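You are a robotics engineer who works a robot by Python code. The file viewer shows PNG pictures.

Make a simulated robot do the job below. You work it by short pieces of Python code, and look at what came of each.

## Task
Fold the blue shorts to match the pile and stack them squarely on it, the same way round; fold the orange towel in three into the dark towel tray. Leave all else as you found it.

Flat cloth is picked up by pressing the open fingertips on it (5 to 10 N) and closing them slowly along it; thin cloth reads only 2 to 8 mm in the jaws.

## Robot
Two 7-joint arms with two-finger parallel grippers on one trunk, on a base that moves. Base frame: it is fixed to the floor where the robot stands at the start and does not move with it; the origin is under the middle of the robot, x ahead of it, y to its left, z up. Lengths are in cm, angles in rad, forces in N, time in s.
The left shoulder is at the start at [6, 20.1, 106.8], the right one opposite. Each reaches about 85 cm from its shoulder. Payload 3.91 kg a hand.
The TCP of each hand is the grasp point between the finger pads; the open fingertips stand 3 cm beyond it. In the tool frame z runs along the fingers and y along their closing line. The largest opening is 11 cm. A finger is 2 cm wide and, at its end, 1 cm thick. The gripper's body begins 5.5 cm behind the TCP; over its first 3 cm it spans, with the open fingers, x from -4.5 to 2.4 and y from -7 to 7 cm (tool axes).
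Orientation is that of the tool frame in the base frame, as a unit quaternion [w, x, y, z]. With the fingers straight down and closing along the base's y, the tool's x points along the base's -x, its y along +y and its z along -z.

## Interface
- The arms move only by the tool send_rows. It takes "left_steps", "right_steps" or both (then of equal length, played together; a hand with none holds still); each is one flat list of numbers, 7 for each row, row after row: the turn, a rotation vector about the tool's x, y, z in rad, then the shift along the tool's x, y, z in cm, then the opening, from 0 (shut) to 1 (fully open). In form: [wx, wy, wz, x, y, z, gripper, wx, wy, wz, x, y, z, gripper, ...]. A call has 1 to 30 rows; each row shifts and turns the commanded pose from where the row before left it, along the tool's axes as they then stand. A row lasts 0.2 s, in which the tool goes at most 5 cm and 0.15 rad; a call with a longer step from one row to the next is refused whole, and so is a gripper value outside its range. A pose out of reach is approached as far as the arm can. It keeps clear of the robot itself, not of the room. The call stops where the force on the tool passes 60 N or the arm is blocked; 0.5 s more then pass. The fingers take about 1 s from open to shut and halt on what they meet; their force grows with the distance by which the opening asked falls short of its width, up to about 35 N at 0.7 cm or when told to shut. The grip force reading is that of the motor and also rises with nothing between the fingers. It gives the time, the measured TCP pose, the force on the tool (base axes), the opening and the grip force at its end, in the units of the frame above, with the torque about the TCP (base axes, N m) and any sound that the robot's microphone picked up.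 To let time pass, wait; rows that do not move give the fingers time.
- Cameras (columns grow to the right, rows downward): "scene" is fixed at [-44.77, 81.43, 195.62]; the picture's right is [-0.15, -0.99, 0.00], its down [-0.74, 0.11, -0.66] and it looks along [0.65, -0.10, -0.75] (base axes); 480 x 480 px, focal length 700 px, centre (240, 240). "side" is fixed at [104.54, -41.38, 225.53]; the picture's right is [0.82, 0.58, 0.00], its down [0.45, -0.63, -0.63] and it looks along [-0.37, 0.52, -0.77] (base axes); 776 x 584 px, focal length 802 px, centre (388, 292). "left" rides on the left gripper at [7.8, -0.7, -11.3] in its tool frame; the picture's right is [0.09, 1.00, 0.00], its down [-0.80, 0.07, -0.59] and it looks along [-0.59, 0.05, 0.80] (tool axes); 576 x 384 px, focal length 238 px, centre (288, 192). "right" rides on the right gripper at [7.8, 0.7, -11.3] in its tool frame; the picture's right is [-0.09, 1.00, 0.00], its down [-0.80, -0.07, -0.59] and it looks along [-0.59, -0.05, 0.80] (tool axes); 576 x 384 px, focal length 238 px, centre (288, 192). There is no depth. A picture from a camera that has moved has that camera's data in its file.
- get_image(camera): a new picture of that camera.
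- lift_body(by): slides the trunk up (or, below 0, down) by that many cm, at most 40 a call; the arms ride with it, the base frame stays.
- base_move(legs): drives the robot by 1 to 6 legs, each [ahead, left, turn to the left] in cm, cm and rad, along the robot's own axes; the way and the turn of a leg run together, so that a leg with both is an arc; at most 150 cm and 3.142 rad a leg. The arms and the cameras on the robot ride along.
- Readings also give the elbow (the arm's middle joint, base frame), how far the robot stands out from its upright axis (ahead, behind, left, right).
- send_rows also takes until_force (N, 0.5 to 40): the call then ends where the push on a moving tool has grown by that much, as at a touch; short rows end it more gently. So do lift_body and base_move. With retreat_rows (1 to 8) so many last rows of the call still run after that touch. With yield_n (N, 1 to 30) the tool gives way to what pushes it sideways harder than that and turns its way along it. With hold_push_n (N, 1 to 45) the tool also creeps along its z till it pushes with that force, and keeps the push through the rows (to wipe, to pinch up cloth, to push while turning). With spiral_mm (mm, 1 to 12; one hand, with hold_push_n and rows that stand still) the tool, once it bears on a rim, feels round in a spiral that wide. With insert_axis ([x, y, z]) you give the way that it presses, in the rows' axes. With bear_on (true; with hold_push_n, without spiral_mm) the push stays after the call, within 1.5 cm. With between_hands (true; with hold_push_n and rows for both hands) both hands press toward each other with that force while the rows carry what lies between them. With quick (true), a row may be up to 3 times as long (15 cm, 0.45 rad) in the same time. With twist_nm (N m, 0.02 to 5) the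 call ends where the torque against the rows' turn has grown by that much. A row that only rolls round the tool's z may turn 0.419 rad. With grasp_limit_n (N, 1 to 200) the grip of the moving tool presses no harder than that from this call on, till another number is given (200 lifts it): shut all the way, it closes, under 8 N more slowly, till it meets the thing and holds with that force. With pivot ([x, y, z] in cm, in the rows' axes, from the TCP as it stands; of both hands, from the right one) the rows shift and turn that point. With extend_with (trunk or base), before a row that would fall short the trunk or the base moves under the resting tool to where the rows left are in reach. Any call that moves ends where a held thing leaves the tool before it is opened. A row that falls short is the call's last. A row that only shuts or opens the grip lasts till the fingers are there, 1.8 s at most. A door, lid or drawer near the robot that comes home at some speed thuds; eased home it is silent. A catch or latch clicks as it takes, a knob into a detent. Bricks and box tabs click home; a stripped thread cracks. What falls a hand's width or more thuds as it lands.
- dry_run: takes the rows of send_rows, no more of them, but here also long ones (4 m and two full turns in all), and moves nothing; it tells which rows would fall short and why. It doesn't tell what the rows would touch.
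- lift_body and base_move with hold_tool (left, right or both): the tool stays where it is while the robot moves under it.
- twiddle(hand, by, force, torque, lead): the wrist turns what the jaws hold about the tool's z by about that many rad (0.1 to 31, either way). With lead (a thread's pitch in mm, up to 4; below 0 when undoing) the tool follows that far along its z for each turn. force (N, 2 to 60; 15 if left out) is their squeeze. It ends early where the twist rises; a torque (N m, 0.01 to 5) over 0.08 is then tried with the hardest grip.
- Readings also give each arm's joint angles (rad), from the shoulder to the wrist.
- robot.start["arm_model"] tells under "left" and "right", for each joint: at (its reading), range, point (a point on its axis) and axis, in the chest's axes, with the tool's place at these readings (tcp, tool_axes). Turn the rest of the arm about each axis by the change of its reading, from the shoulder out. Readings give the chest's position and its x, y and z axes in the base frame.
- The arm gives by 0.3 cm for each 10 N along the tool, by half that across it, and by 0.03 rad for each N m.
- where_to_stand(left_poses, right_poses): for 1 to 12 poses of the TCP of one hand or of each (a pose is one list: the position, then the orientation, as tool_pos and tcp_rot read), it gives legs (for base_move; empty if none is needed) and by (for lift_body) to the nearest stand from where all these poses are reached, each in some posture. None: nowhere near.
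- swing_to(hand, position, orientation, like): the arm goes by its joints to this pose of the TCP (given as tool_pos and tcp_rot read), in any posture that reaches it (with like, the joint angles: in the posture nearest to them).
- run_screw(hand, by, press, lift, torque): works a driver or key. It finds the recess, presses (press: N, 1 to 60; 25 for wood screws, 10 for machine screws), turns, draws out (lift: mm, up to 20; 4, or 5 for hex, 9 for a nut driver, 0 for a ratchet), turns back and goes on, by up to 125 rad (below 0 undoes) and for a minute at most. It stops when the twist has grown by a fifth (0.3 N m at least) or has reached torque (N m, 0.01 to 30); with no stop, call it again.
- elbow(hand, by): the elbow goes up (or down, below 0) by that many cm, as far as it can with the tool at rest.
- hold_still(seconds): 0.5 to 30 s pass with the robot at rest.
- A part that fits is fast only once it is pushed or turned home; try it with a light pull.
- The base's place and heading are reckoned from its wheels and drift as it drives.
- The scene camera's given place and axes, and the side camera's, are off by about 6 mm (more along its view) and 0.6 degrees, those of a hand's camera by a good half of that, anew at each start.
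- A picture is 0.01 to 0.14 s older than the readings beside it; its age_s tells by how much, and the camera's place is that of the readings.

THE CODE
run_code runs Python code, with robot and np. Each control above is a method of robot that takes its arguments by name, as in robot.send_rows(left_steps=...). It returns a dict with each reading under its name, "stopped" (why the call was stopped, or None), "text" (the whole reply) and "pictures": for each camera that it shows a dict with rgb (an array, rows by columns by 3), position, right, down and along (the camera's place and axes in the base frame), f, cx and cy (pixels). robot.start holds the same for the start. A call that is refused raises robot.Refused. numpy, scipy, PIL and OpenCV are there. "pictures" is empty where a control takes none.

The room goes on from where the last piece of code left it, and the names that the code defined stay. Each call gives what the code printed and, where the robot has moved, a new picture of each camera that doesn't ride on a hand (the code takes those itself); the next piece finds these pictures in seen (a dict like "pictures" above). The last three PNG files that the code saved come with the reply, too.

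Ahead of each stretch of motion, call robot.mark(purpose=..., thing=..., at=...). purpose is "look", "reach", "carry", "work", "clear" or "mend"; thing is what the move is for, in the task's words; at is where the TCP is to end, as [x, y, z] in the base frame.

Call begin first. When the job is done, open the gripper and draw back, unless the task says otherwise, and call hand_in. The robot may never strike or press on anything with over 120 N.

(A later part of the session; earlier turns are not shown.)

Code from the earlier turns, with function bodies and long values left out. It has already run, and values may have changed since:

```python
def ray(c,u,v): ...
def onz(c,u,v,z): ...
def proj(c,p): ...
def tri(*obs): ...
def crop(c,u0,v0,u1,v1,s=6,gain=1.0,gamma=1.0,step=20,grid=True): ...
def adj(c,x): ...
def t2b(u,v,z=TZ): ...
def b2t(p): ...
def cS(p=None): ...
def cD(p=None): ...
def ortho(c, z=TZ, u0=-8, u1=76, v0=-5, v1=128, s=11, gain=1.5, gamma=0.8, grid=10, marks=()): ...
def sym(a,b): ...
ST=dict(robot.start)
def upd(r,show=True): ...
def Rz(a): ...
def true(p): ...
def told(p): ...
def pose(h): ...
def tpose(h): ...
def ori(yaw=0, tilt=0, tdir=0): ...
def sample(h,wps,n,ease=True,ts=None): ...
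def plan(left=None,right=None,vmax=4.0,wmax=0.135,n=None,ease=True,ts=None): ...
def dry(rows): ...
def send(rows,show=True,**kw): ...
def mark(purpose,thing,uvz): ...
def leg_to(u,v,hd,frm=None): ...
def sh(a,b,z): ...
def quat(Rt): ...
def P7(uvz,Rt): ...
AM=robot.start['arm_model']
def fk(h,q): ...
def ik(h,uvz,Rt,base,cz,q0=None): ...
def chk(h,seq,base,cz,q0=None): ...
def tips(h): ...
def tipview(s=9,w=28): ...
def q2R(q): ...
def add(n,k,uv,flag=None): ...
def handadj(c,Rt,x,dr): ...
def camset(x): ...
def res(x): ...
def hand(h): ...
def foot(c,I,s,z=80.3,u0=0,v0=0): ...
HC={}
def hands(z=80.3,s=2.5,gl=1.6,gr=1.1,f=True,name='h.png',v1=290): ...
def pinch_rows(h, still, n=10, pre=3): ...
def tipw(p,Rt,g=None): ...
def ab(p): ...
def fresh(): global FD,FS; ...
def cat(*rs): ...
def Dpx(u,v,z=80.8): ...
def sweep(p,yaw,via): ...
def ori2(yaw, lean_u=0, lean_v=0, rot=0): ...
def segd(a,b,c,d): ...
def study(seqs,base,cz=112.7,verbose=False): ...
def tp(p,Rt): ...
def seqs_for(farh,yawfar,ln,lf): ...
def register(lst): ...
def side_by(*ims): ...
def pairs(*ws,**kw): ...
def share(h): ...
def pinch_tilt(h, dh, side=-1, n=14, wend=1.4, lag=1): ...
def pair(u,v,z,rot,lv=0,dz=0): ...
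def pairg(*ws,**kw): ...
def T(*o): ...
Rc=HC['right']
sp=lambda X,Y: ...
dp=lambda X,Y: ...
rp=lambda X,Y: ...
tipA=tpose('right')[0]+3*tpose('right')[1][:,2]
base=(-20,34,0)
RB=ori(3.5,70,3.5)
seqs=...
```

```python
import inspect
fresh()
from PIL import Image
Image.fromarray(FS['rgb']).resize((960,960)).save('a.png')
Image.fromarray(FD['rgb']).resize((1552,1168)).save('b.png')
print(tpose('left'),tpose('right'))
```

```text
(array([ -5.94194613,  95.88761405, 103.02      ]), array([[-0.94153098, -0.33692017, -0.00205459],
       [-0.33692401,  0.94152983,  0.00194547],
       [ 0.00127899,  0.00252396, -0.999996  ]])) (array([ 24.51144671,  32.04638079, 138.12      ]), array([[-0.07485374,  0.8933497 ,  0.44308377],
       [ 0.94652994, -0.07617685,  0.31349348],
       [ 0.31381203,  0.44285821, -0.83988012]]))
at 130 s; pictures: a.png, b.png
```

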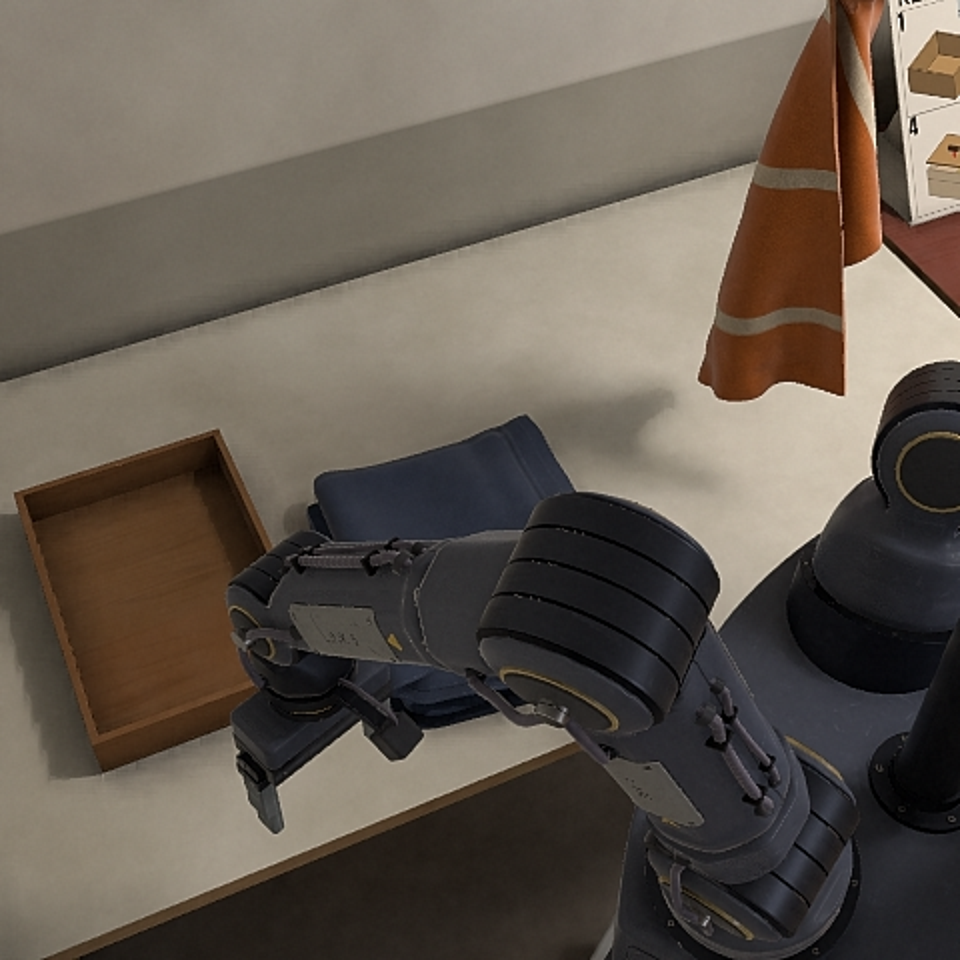

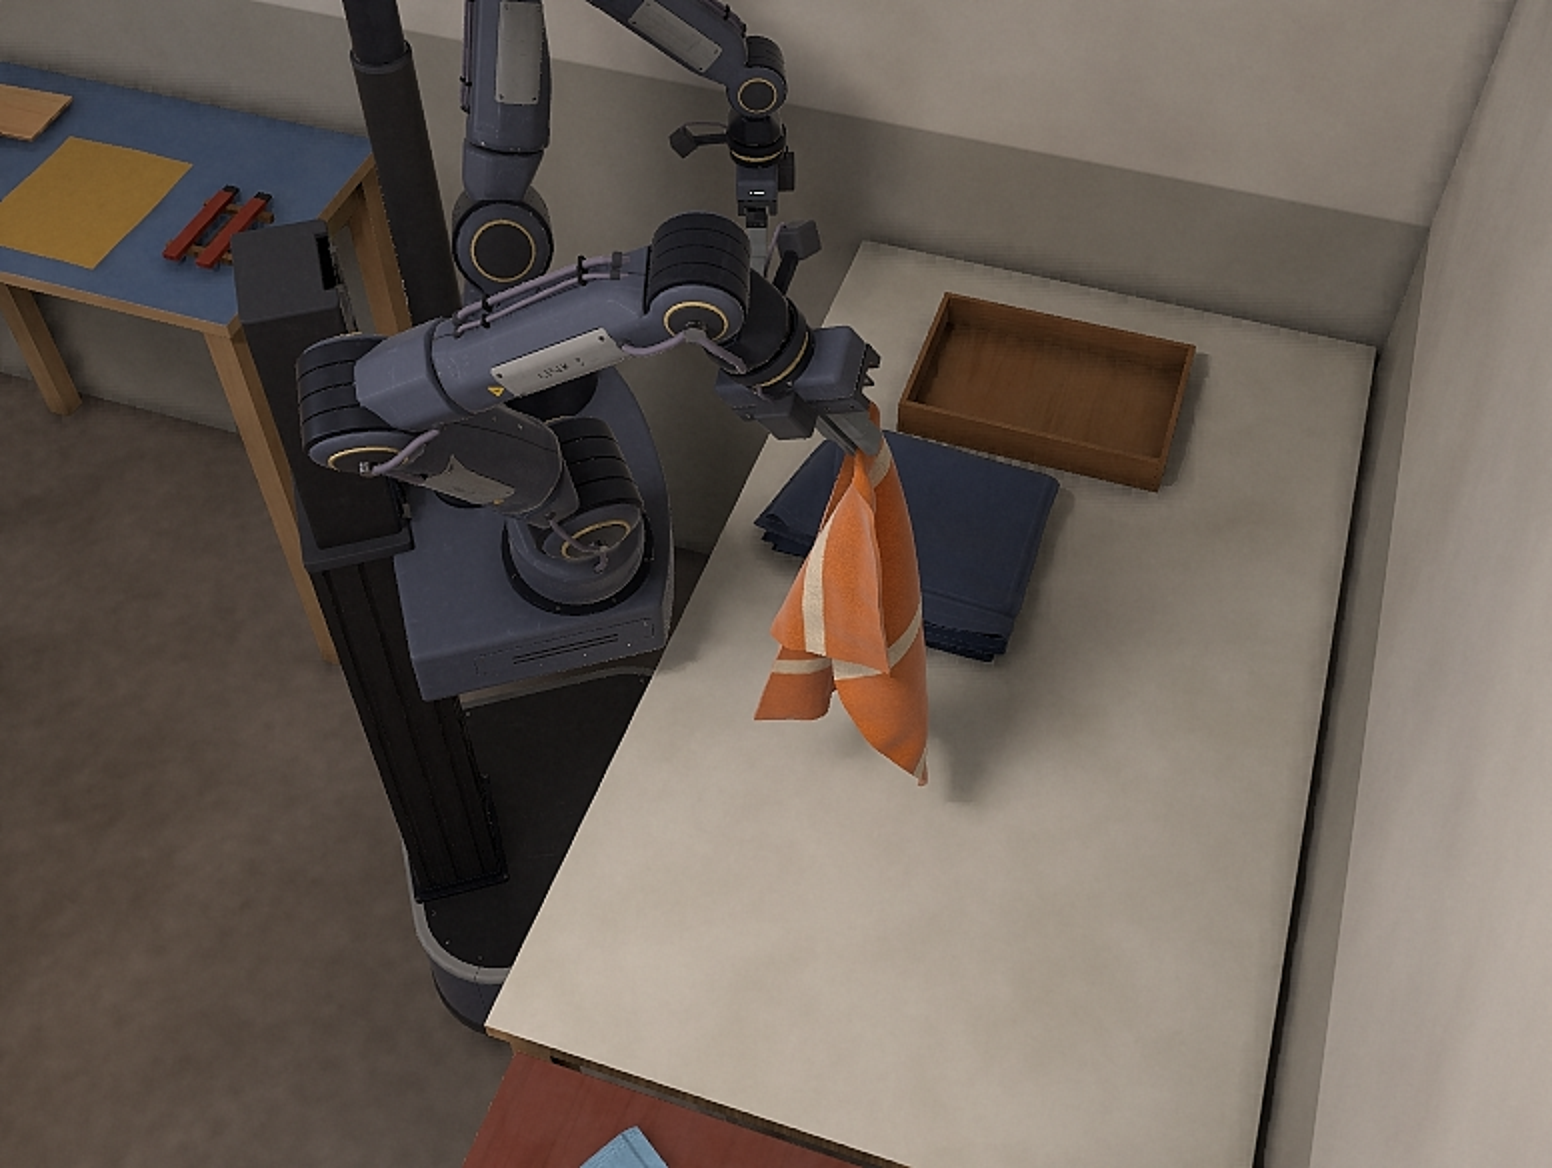

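```python
mark('carry','orange towel',tpose('right')[0])
leg=leg_to(-20,34,0);print(leg)
r=robot.base_move(legs=[leg],hold_tool='right');upd(r)
fresh();hands(f=False)
```

```text
[-4.352307365358805, -19.024245904228287, -0.6129015263276028]
stopped: None t 135.5
left uvz [ 17.19  60.19 103.06] F [-0.3, 0.4, 0.3] w 9.41 gf 0.1 q [-0.094, 0.237, -0.164, 2.065, -0.417, 0.864, -0.056]
right uvz [ 24.4   32.21 138.18] F [-0.4, 0.3, -0.7] w 0.49 gf 20.3 q [-0.487, 0.241, 0.309, 1.236, -0.396, 1.344, 2.292]
base [-20.   34.2] -0.2 chest z 112.76 {}
at 136 s; pictures: scene, side, h.png
```

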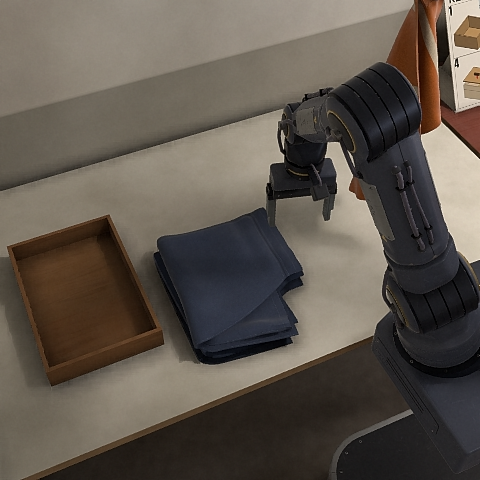

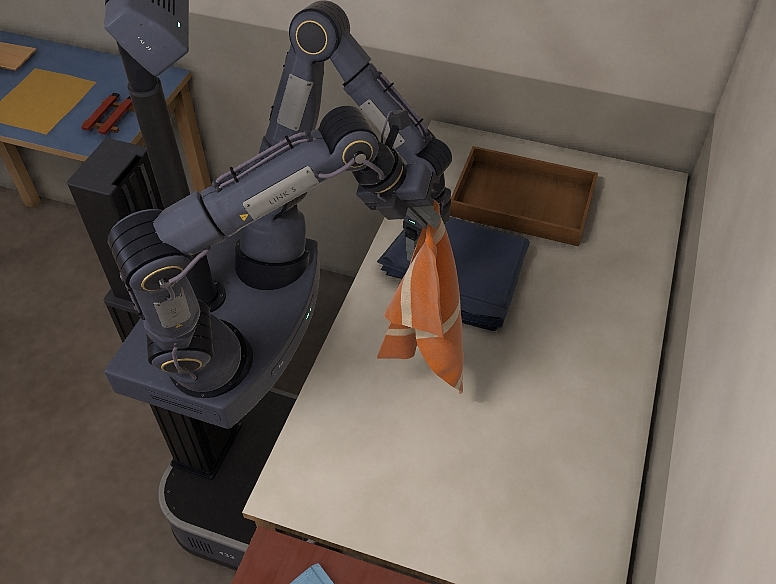

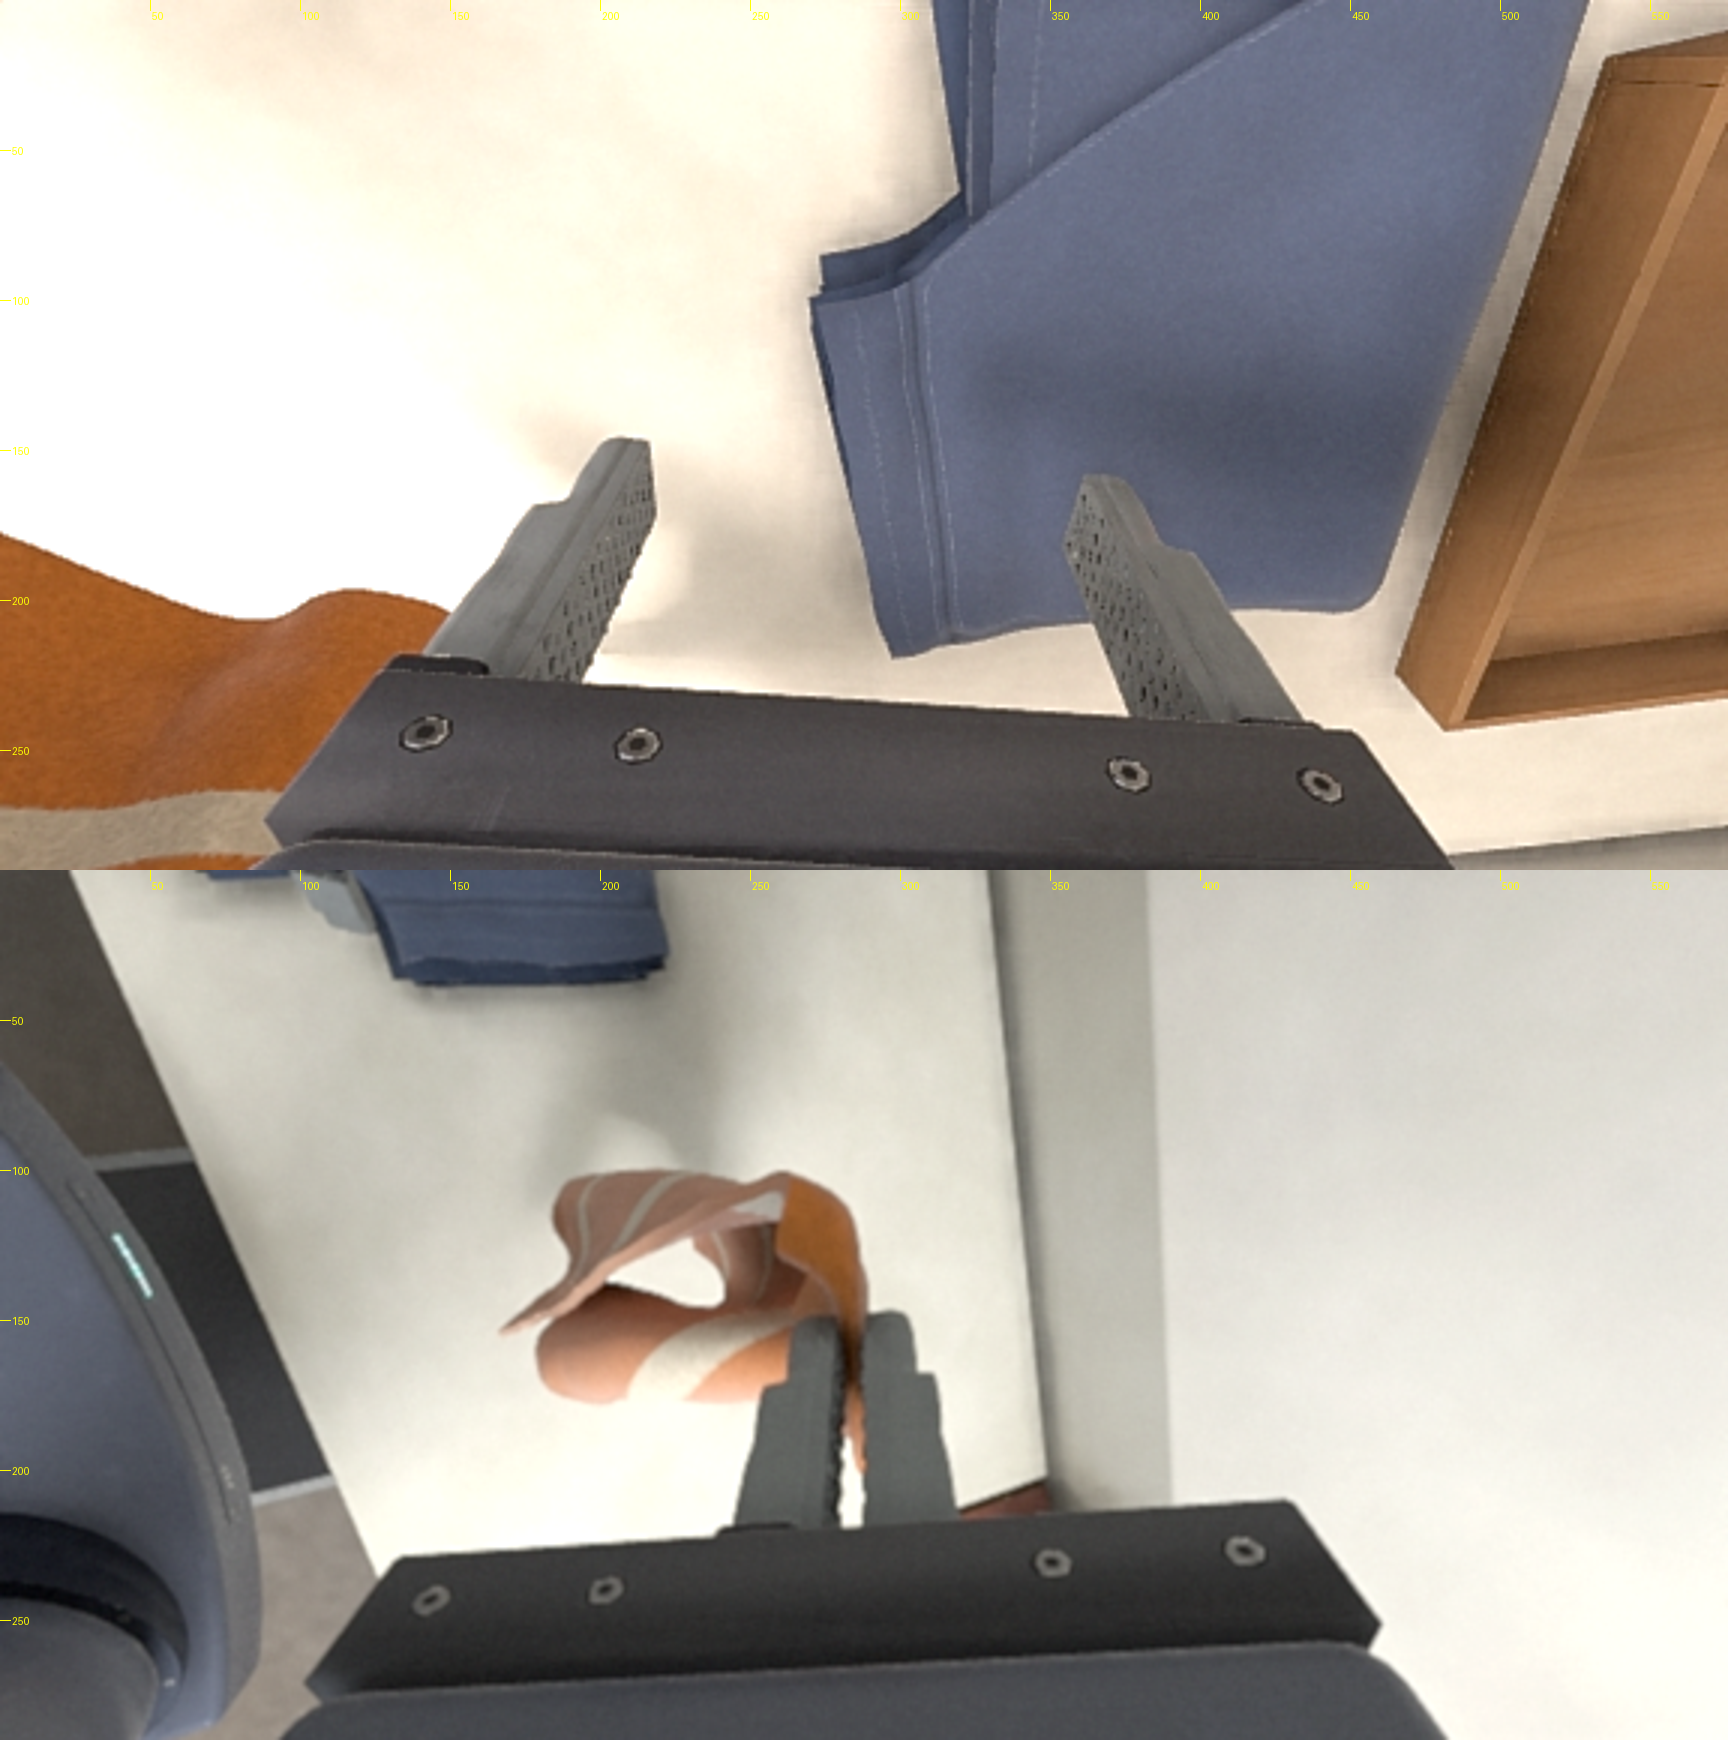

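```python
print(AM['left']['range'])
base=(-20,34.2,0)
def rpose(tip,rot): # right hand with the towel turned by rot
    return tip,ori(-90+rot,33,35+rot)
for rot,tipR in[(-30,(37,28,135.6)),(-30,(40,28,135.6)),(-15,(38,30,135.6)),(0,(38,34,135.6))]:
    B=np.array(tipR)+Rz(np.radians(rot))@np.array([16.2-25.8,-0.2,95.3-135.6]);hd=33.5+rot
    d=np.array([np.cos(np.radians(hd)),np.sin(np.radians(hd)),0])
    for tilt in(40,50,60,70):
        Rt=ori(hd,tilt,hd);tip=B+2.2*d+[0,0,1.8]
        print(rot,tipR,tilt,B.round(1))
        rows=plan(left=[tipw(tip-9*Rt[:,2],Rt,0.4),tipw(tip,Rt,0.4)],right=[tipw(*rpose(tipR,rot))])
        dry(rows)
        chk('left',[(tpose('left')),tp(tip-9*Rt[:,2],Rt),tp(tip,Rt)],base,112.7,np.array(ST['left_joint angles']))
```

```text
[[-2.25147, 2.25147], [-1.46608, 2.05949], [-2.56563, 2.56563], [0.03491, 2.6529], [-2.86234, 2.86234], [-2.00713, 2.00713], [-3.00197, 3.00197]]
-30 (37, 28, 135.6) 40 [28.6 32.6 95.3]
14 rows; every row is in reach
left [ 17.2  60.2 103.1] err 0.00 [ 0.05  0.24 -0.01  2.05 -0.46  0.88 -0.03] elbow [ -6.  66. 143.]
left [ 23.1  32.3 106.3] err 0.00 [-0.79  0.59  0.    2.03 -1.36  0.75  1.89] elbow [ -1.  51. 144.]
left [28.9 32.6 99.4] err 0.00 [-0.64  0.82 -0.    1.92 -1.62  0.67  2.04] elbow [  6.  48. 140.]
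-30 (37, 28, 135.6) 50 [28.6 32.6 95.3]
14 rows; every row is in reach
left [ 17.2  60.2 103.1] err 0.00 [ 0.05  0.24 -0.01  2.05 -0.46  0.88 -0.03] elbow [ -6.  66. 143.]
left [ 21.6  32.2 104.8] err 0.00 [-0.85  0.67  0.02  2.15 -1.7   0.87  2.3 ] elbow [ -0.  49. 143.]
left [28.5 32.6 99. ] err 0.00 [-0.67  0.87 -0.    2.   -1.94  0.81  2.39] elbow [  6.  47. 139.]
-30 (37, 28, 135.6) 60 [28.6 32.6 95.3]
14 rows; every row is in reach
left [ 17.2  60.2 103.1] err 0.00 [ 0.05  0.24 -0.01  2.05 -0.46  0.88 -0.03] elbow [ -6.  66. 143.]
left [ 20.4  32.1 103.1] err 0.00 [-0.89  0.8   0.03  2.23 -1.92  1.08  2.62] elbow [  1.  45. 141.]
left [28.2 32.6 98.6] err 0.00 [-0.69  0.96 -0.    2.05 -2.15  1.02  2.63] elbow [  7.  44. 137.]
-30 (37, 28, 135.6) 70 [28.6 32.6 95.3]
15 rows; every row is in reach
left [ 17.2  60.2 103.1] err 0.00 [ 0.05  0.24 -0.01  2.05 -0.46  0.88 -0.03] elbow [ -6.  66. 143.]
left [ 19.5  32.1 101.2] err 0.00 [-0.97  0.98 -0.01  2.26  1.11 -1.3  -0.27] elbow [  2.  39. 138.]
left [28.  32.6 98.1] err 0.00 [-0.7   1.07 -0.01  2.07  0.87 -1.26 -0.36] elbow [  9.  42. 135.]
-30 (40, 28, 135.6) 40 [31.6 32.6 95.3]
15 rows; every row is in reach
left [ 17.2  60.2 103.1] err 0.00 [ 0.05  0.24 -0.01  2.05 -0.46  0.88 -0.03] elbow [ -6.  66. 143.]
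left [ 26.1  32.3 106.3] err 0.00 [-0.74  0.63  0.    1.95 -1.35  0.73  1.81] elbow [  1.  51. 143.]
left [31.9 32.6 99.4] err 0.00 [-0.59  0.85 -0.    1.82 -1.58  0.65  1.95] elbow [  7.  49. 139.]
-30 (40, 28, 135.6) 50 [31.6 32.6 95.3]
14 rows; every row is in reach
left [ 17.2  60.2 103.1] err 0.00 [ 0.05  0.24 -0.01  2.05 -0.46  0.88 -0.03] elbow [ -6.  66. 143.]
left [ 24.6  32.2 104.8] err 0.00 [-0.78  0.69  0.02  2.08 -1.72  0.84  2.24] elbow [  1.  49. 142.]
left [31.5 32.6 99. ] err 0.00 [-0.61  0.89 -0.    1.91 -1.94  0.78  2.32] elbow [  7.  47. 138.]
-30 (40, 28, 135.6) 60 [31.6 32.6 95.3]
14 rows; every row is in reach
left [ 17.2  60.2 103.1] err 0.00 [ 0.05  0.24 -0.01  2.05 -0.46  0.88 -0.03] elbow [ -6.  66. 143.]
left [ 23.4  32.1 103.1] err 0.00 [-0.81  0.81  0.03  2.17 -1.97  1.05  2.57] elbow [  3.  46. 141.]
left [31.2 32.6 98.6] err 0.00 [-0.63  0.97 -0.    1.97 -2.17  0.98  2.56] elbow [  8.  45. 136.]
-30 (40, 28, 135.6) 70 [31.6 32.6 95.3]
15 rows; every row is in reach
left [ 17.2  60.2 103.1] err 0.00 [ 0.05  0.24 -0.01  2.05 -0.46  0.88 -0.03] elbow [ -6.  66. 143.]
left [ 22.5  32.1 101.2] err 0.00 [-0.88  0.98 -0.01  2.2   1.04 -1.27 -0.33] elbow [  4.  40. 138.]
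left [31.  32.6 98.1] err 0.00 [-0.64  1.07 -0.01  1.99  0.83 -1.21 -0.42] elbow [ 10.  43. 134.]
-15 (38, 30, 135.6) 40 [28.7 32.3 95.3]
15 rows; every row is in reach
left [ 17.2  60.2 103.1] err 0.00 [ 0.05  0.24 -0.01  2.05 -0.46  0.88 -0.03] elbow [ -6.  66. 143.]
left [ 23.4  30.5 106.3] err 0.00 [-0.87  0.71 -0.01  1.87 -1.19  0.95  1.99] elbow [  0.  47. 143.]
left [28.9 32.4 99.4] err 0.00 [-0.7   0.89 -0.01  1.81 -1.41  0.84  2.1 ] elbow [  6.  46. 139.]
-15 (38, 30, 135.6) 50 [28.7 32.3 95.3]
15 rows; every row is in reach
left [ 17.2  60.2 103.1] err 0.00 [ 0.05  0.24 -0.01  2.05 -0.46  0.88 -0.03] elbow [ -6.  66. 143.]
left [ 22.   30.1 104.8] err 0.00 [-0.94  0.79  0.    1.95 -1.41  1.04  2.29] elbow [  0.  44. 142.]
left [28.6 32.3 99. ] err 0.00 [-0.74  0.95 -0.01  1.87 -1.64  0.96  2.36] elbow [  6.  44. 138.]
-15 (38, 30, 135.6) 60 [28.7 32.3 95.3]
15 rows; every row is in reach
left [ 17.2  60.2 103.1] err 0.00 [ 0.05  0.24 -0.01  2.05 -0.46  0.88 -0.03] elbow [ -6.  66. 143.]
left [ 20.9  29.7 103.1] err 0.00 [-1.    0.92  0.01  2.   -1.56  1.18  2.54] elbow [  0.  40. 140.]
left [28.3 32.2 98.6] err 0.00 [-0.77  1.03 -0.01  1.9  -1.8   1.12  2.56] elbow [  7.  41. 136.]
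-15 (38, 30, 135.6) 70 [28.7 32.3 95.3]
16 rows; every row is in reach
left [ 17.2  60.2 103.1] err 0.00 [ 0.05  0.24 -0.01  2.05 -0.46  0.88 -0.03] elbow [ -6.  66. 143.]
left [ 20.1  29.4 101.2] err 0.00 [-1.04  1.07  0.01  2.   -1.66  1.35  2.73] elbow [  1.  36. 137.]
left [28.1 32.1 98.1] err 0.00 [-0.79  1.14 -0.01  1.9  -1.91  1.31  2.71] elbow [  7.  39. 134.]
0 (38, 34, 135.6) 40 [28.4 33.8 95.3]
15 rows; every row is in reach
left [ 17.2  60.2 103.1] err 0.00 [ 0.05  0.24 -0.01  2.05 -0.46  0.88 -0.03] elbow [ -6.  66. 143.]
left [ 23.8  30.8 106.3] err 0.00 [-0.88  0.79 -0.01  1.74 -1.06  1.12  2.1 ] elbow [  1.  45. 141.]
left [28.6 33.9 99.4] err 0.00 [-0.7   0.92 -0.01  1.73 -1.26  0.99  2.19] elbow [  6.  45. 138.]
0 (38, 34, 135.6) 50 [28.4 33.8 95.3]
16 rows; every row is in reach
left [ 17.2  60.2 103.1] err 0.00 [ 0.05  0.24 -0.01  2.05 -0.46  0.88 -0.03] elbow [ -6.  66. 143.]
left [ 22.6  29.9 104.8] err 0.00 [-0.95  0.89 -0.01  1.78 -1.21  1.21  2.31] elbow [  1.  41. 140.]
left [28.3 33.7 99. ] err 0.00 [-0.75  0.99 -0.01  1.76 -1.42  1.11  2.38] elbow [  7.  42. 137.]
0 (38, 34, 135.6) 60 [28.4 33.8 95.3]
16 rows; every row is in reach
left [ 17.2  60.2 103.1] err 0.00 [ 0.05  0.24 -0.01  2.05 -0.46  0.88 -0.03] elbow [ -6.  66. 143.]
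left [ 21.6  29.3 103.1] err 0.00 [-1.01  1.01 -0.01  1.8  -1.32  1.32  2.49] elbow [  1.  38. 138.]
left [28.1 33.6 98.6] err 0.00 [-0.79  1.08 -0.01  1.77 -1.55  1.24  2.54] elbow [  7.  40. 135.]
0 (38, 34, 135.6) 70 [28.4 33.8 95.3]
17 rows; every row is in reach
left [ 17.2  60.2 103.1] err 0.00 [ 0.05  0.24 -0.01  2.05 -0.46  0.88 -0.03] elbow [ -6.  66. 143.]
left [ 20.8  28.8 101.2] err 0.00 [-1.05  1.15 -0.01  1.78 -1.41  1.45  2.63] elbow [  1.  34. 135.]
left [27.9 33.5 98.1] err 0.00 [-0.81  1.19 -0.01  1.76 -1.64  1.4   2.65] elbow [  7.  37. 132.]
at 137 s; pictures: scene, side
```

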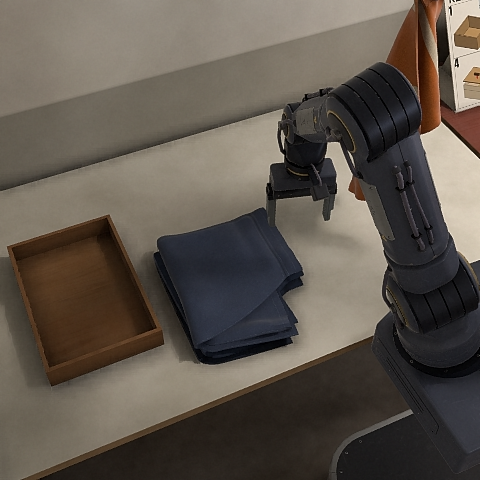

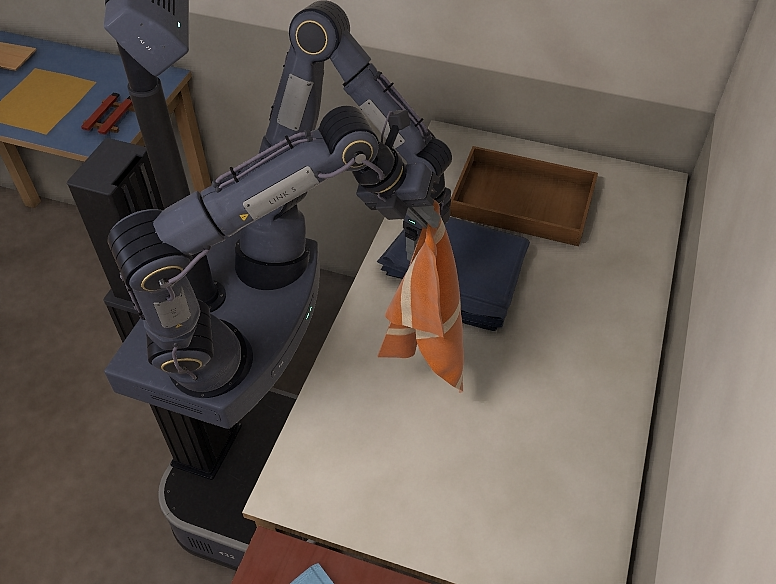

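```python
rot=-20;tipR=(39,28,135.6)
B=np.array(tipR)+Rz(np.radians(rot))@np.array([16.2-25.8,-0.2,95.3-135.6]);hd=33.5+rot
d=np.array([np.cos(np.radians(hd)),np.sin(np.radians(hd)),0]);Rt=ori(hd,60,hd);tip=B+2.2*d+[0,0,1.8]
print(B,tip,tip-9*Rt[:,2])
rows=plan(left=[tipw((17,46,102),ori(17,30,17),0.6),tipw(tip-9*Rt[:,2],Rt,0.42)],right=[tipw(*rpose((34,30,135.6),-12)),tipw(*rpose(tipR,rot))],vmax=3.5)
dry(rows)
mark('reach','orange towel',tip-12*Rt[:,2])
send(rows);fresh();hands(f=False)
```

```text
[29.91054681 31.09545485 95.3       ] [32.04976064 31.60903465 97.1       ] [ 24.47088716  29.78950811 101.6       ]
14 rows; every row is in reach
stopped: None t 140.6
left uvz [ 21.96  29.13 103.04] F [1.3, 0.2, 1.2] w 4.52 gf 0.1 q [-1.051, 0.906, -0.082, 2.014, -1.627, 1.07, 2.532]
right uvz [ 37.45  27.49 138.11] F [0.3, 0.3, -1.0] w 0.49 gf 20.3 q [-0.464, 0.531, 0.164, 0.81, -0.52, 1.421, 2.381]
base [-20.   34.2] -0.2 chest z 112.76 {}
at 141 s; pictures: scene, side, h.png
```

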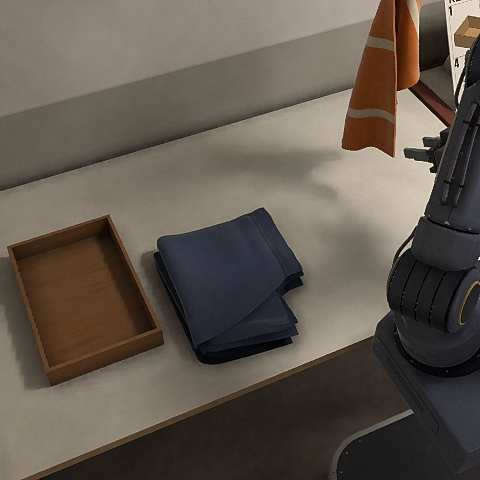

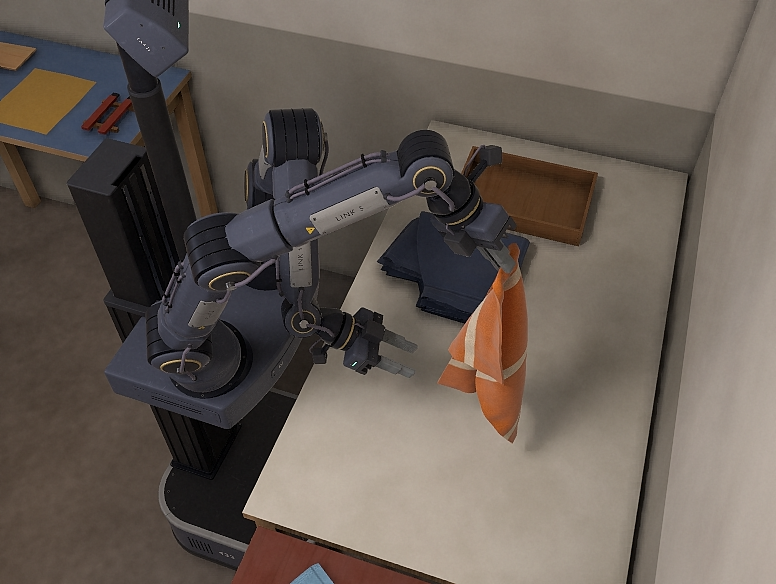

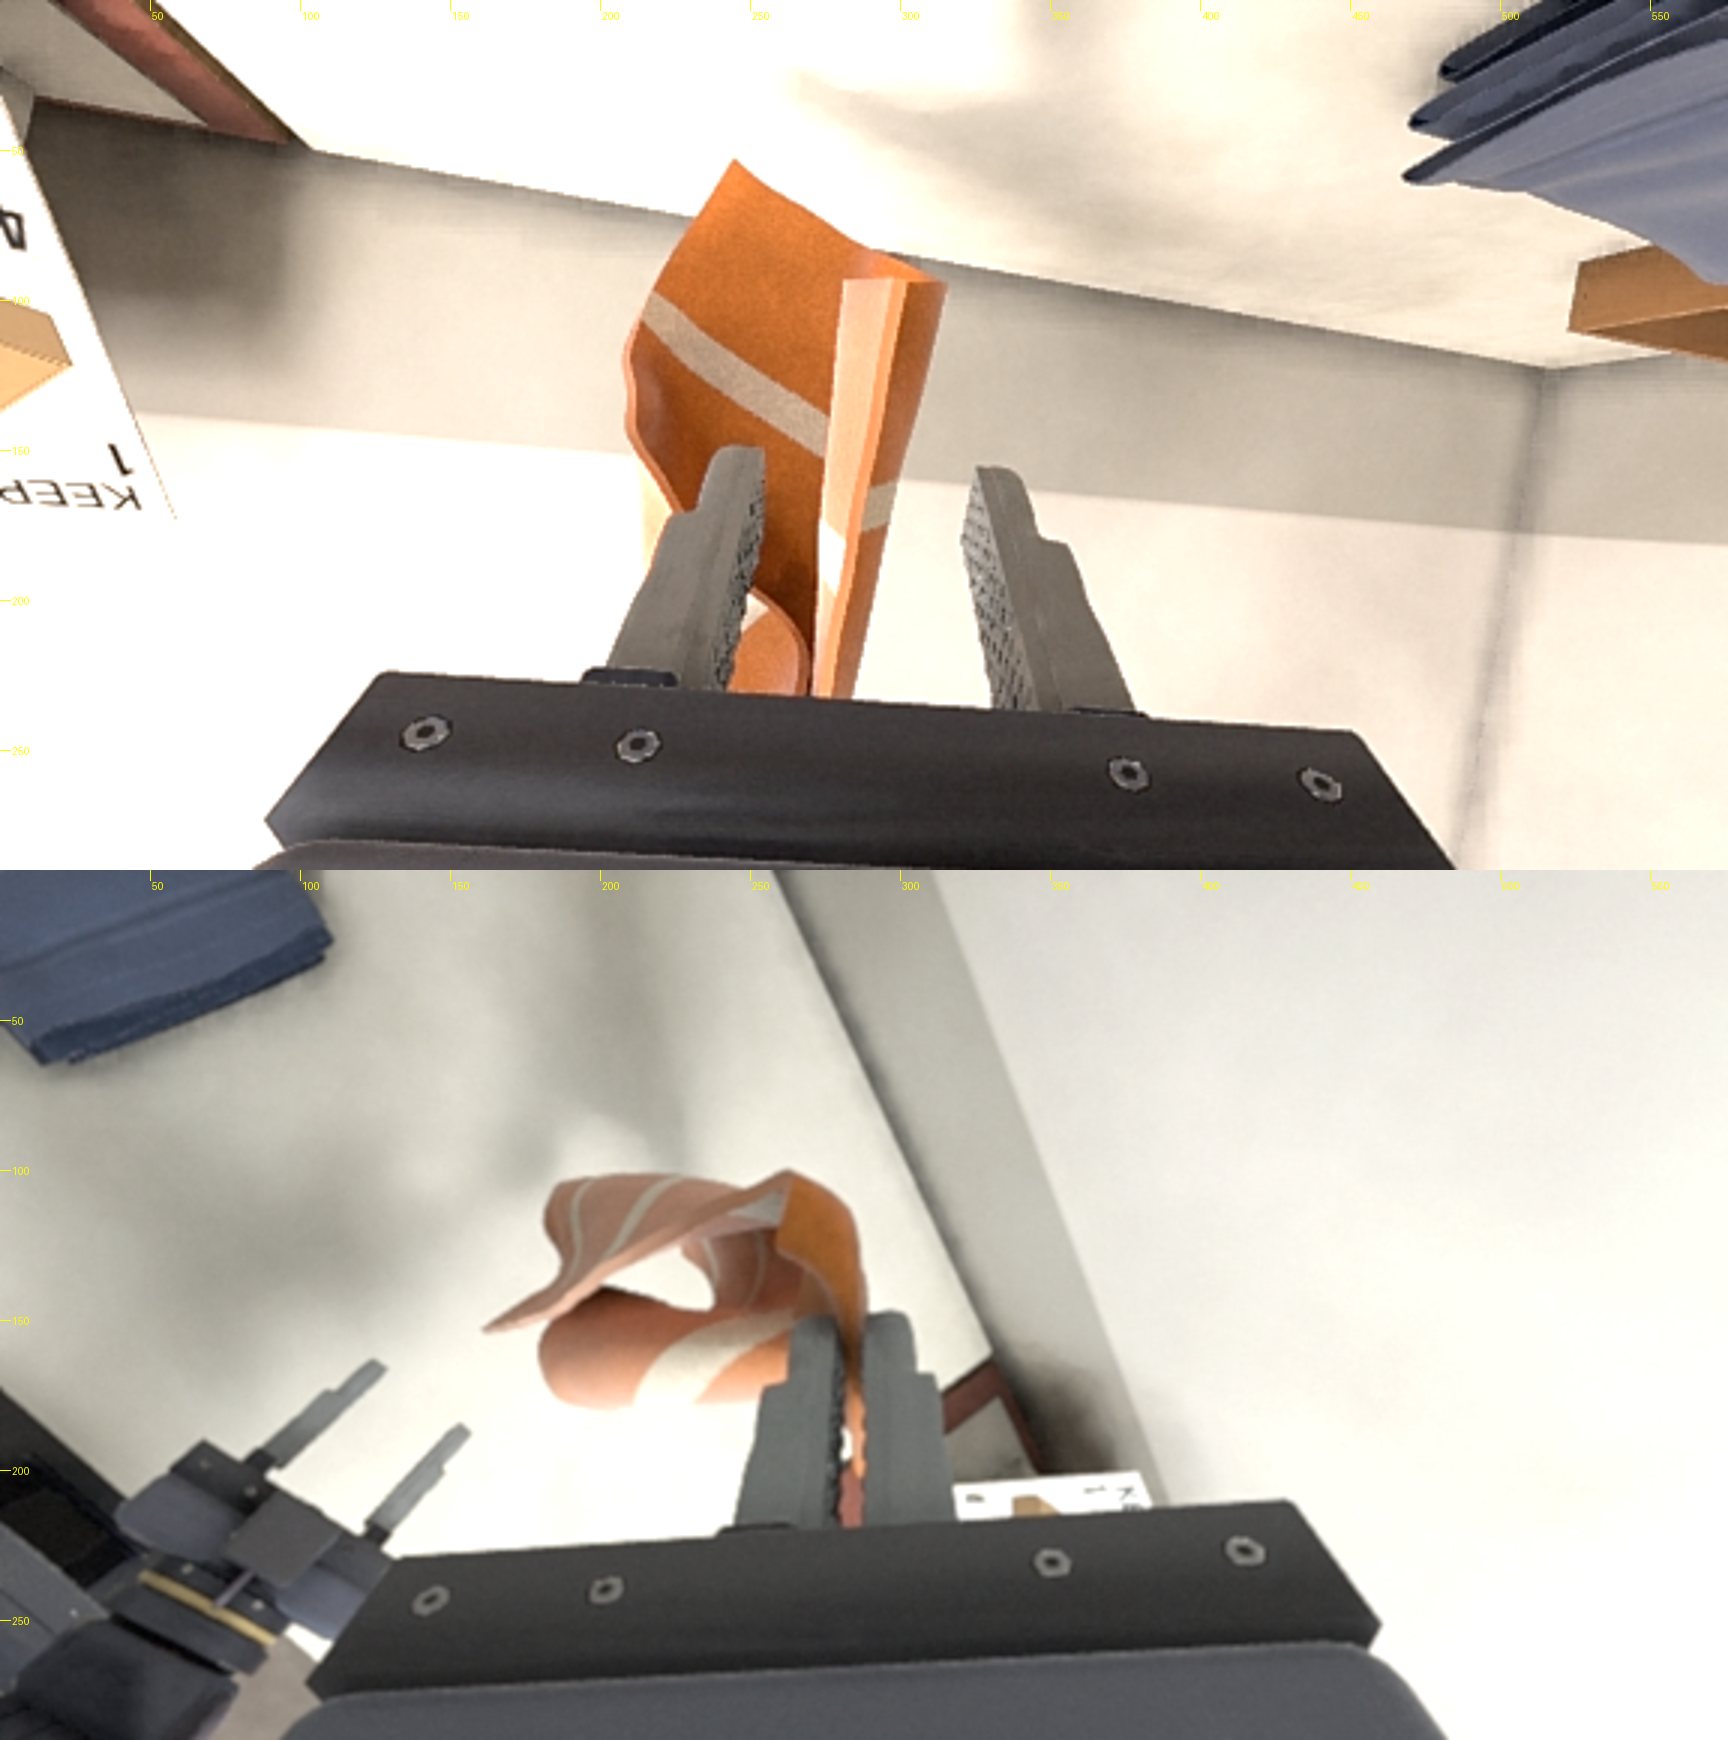

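```python
fresh();hands(f=False)
side_by([crop(FS,350,100,430,180,s=8,gain=1.4),crop(FD,410,330,490,410,s=8,gain=1.2)]).save('a.png') if 'side_by' in globals() else None
```

```text
Traceback (most recent call last):
  File "code66", line 3, in <module>
    side_by([crop(FS,350,100,430,180,s=8,gain=1.4),crop(FD,410,330,490,410,s=8,gain=1.2)]).save('a.png') if 'side_by' in globals() else None
    ~~~~~~~^^^^^^^^^^^^^^^^^^^^^^^^^^^^^^^^^^^^^^^^^^^^^^^^^^^^^^^^^^^^^^^^^^^^^^^^^^^^^^^
  File "code29", line 15, in side_by
    I=Image.new('RGB',(sum(i.width for i in ims),max(i.height for i in ims)));x=0
                       ~~~^^^^^^^^^^^^^^^^^^^^^^
  File "code29", line 15, in <genexpr>
    I=Image.new('RGB',(sum(i.width for i in ims),max(i.height for i in ims)));x=0
                           ^^^^^^^
AttributeError: 'list' object has no attribute 'width'
at 144 s; pictures: h.png
```

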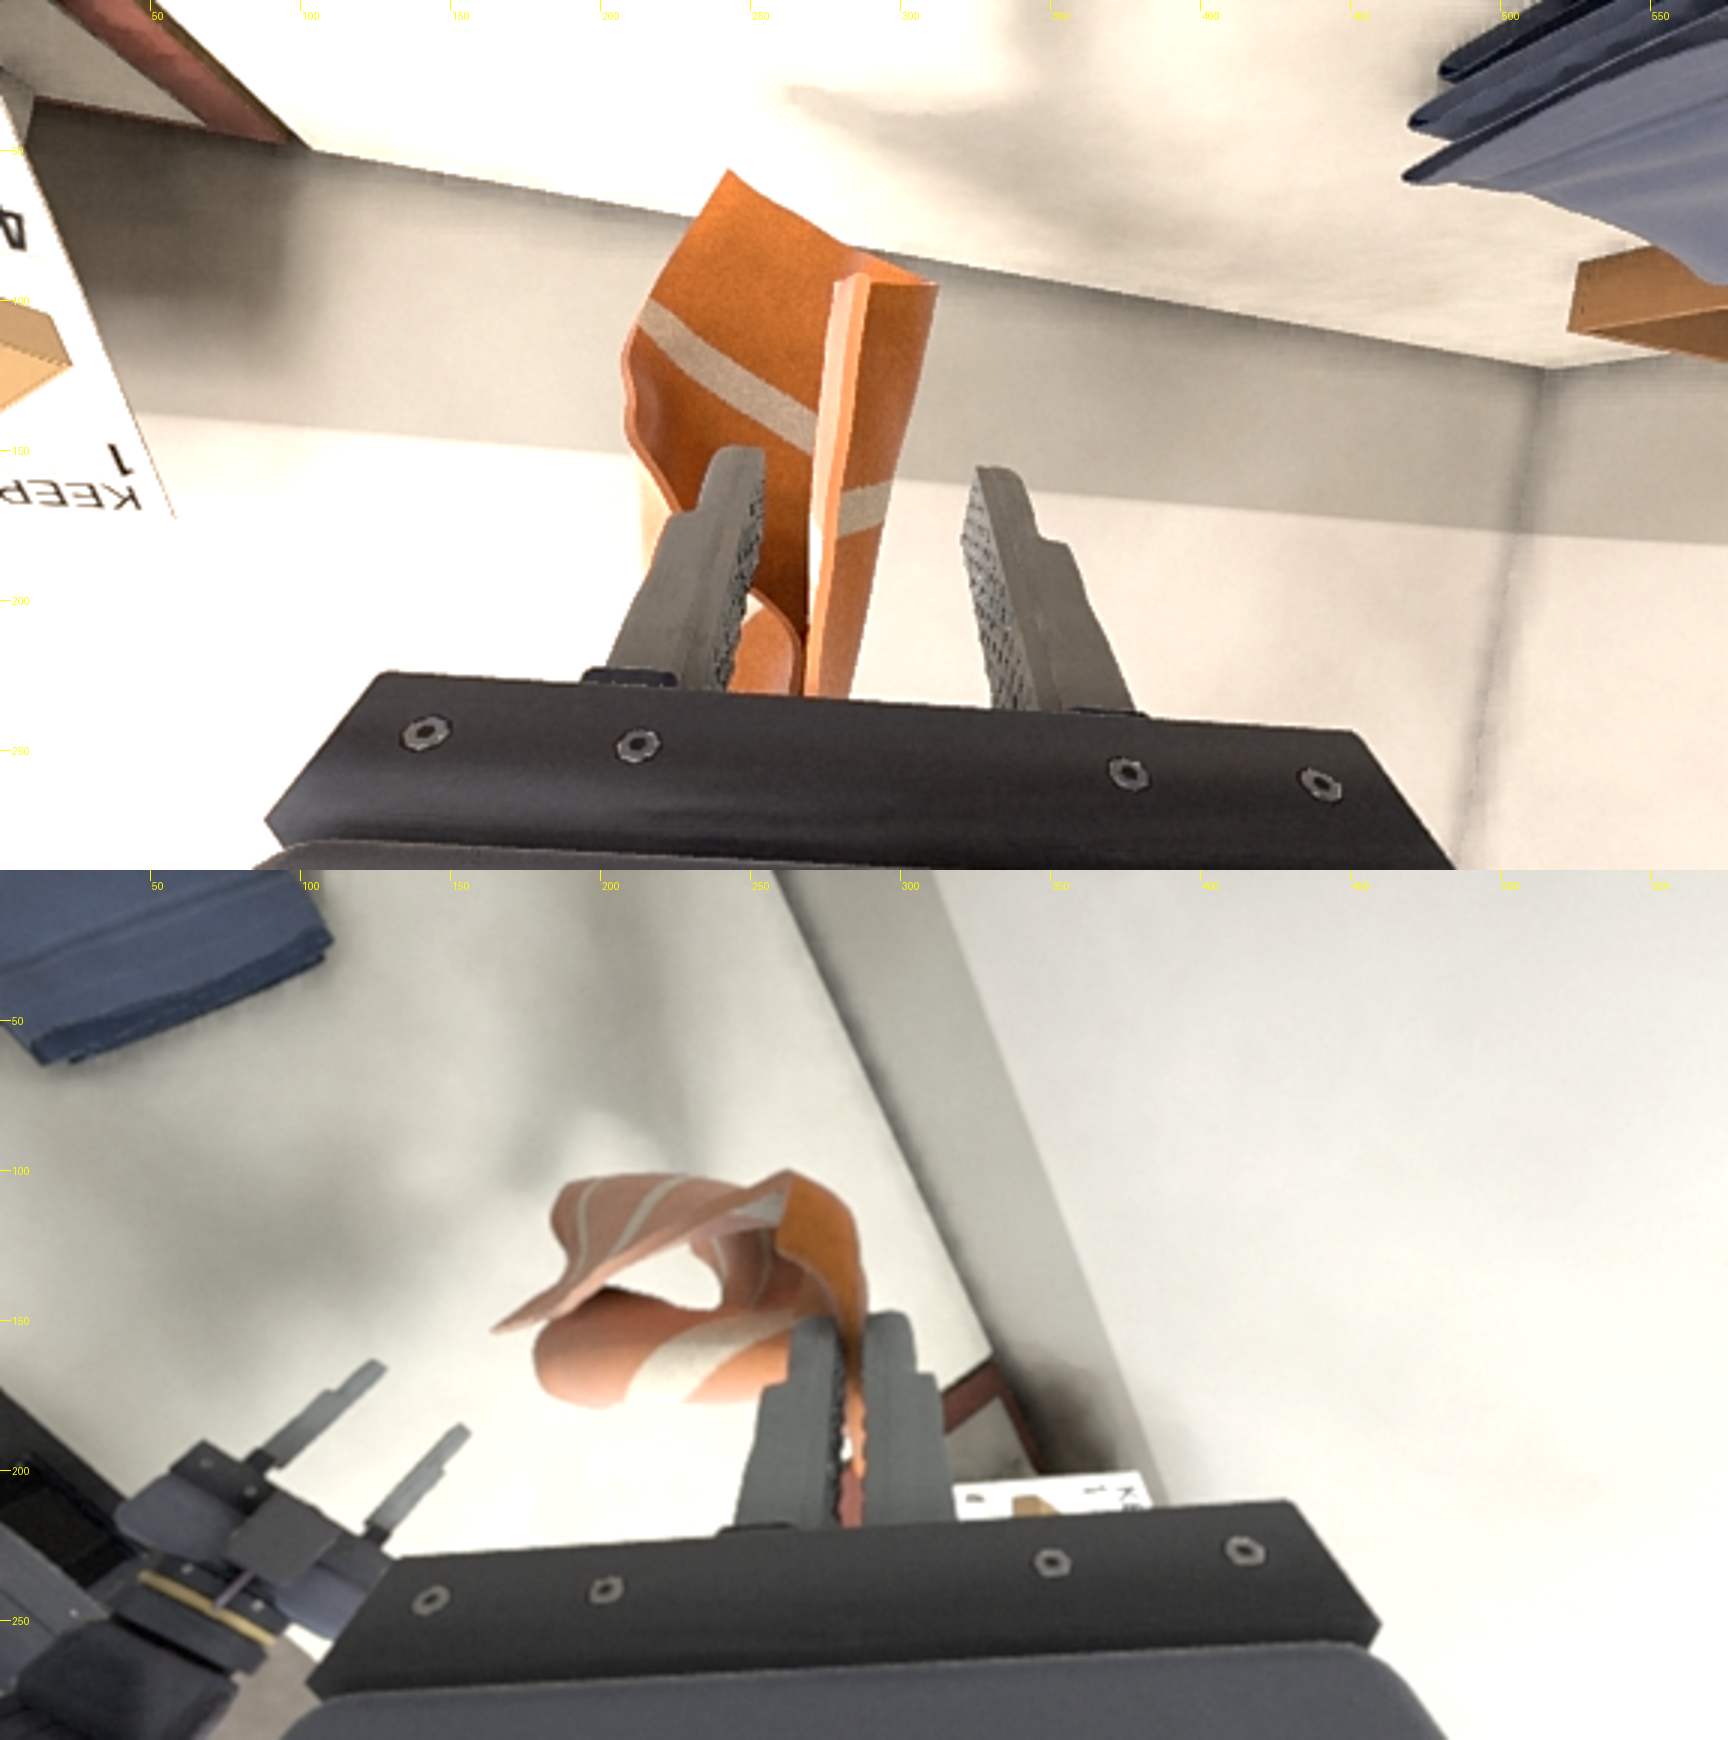

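```python
fresh();hands(f=False)
side_by(crop(FS,350,100,430,180,s=8,gain=1.4),crop(FD,410,330,490,410,s=8,gain=1.2)).save('a.png')
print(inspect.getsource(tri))
print(T((HC['left'],(290,93)),(HC['right'],(163.5,154))))
```

```text
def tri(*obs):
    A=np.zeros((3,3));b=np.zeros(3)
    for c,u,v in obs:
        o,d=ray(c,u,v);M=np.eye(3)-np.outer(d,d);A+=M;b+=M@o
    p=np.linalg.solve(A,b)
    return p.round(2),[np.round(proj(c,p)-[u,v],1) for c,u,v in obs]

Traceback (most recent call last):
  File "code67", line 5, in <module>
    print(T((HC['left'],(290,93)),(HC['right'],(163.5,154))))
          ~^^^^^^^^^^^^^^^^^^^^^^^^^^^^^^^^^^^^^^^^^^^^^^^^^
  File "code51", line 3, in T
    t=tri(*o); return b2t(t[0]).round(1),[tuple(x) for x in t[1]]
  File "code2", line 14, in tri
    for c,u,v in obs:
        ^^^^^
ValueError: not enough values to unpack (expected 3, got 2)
at 145 s; pictures: h.png, a.png
```

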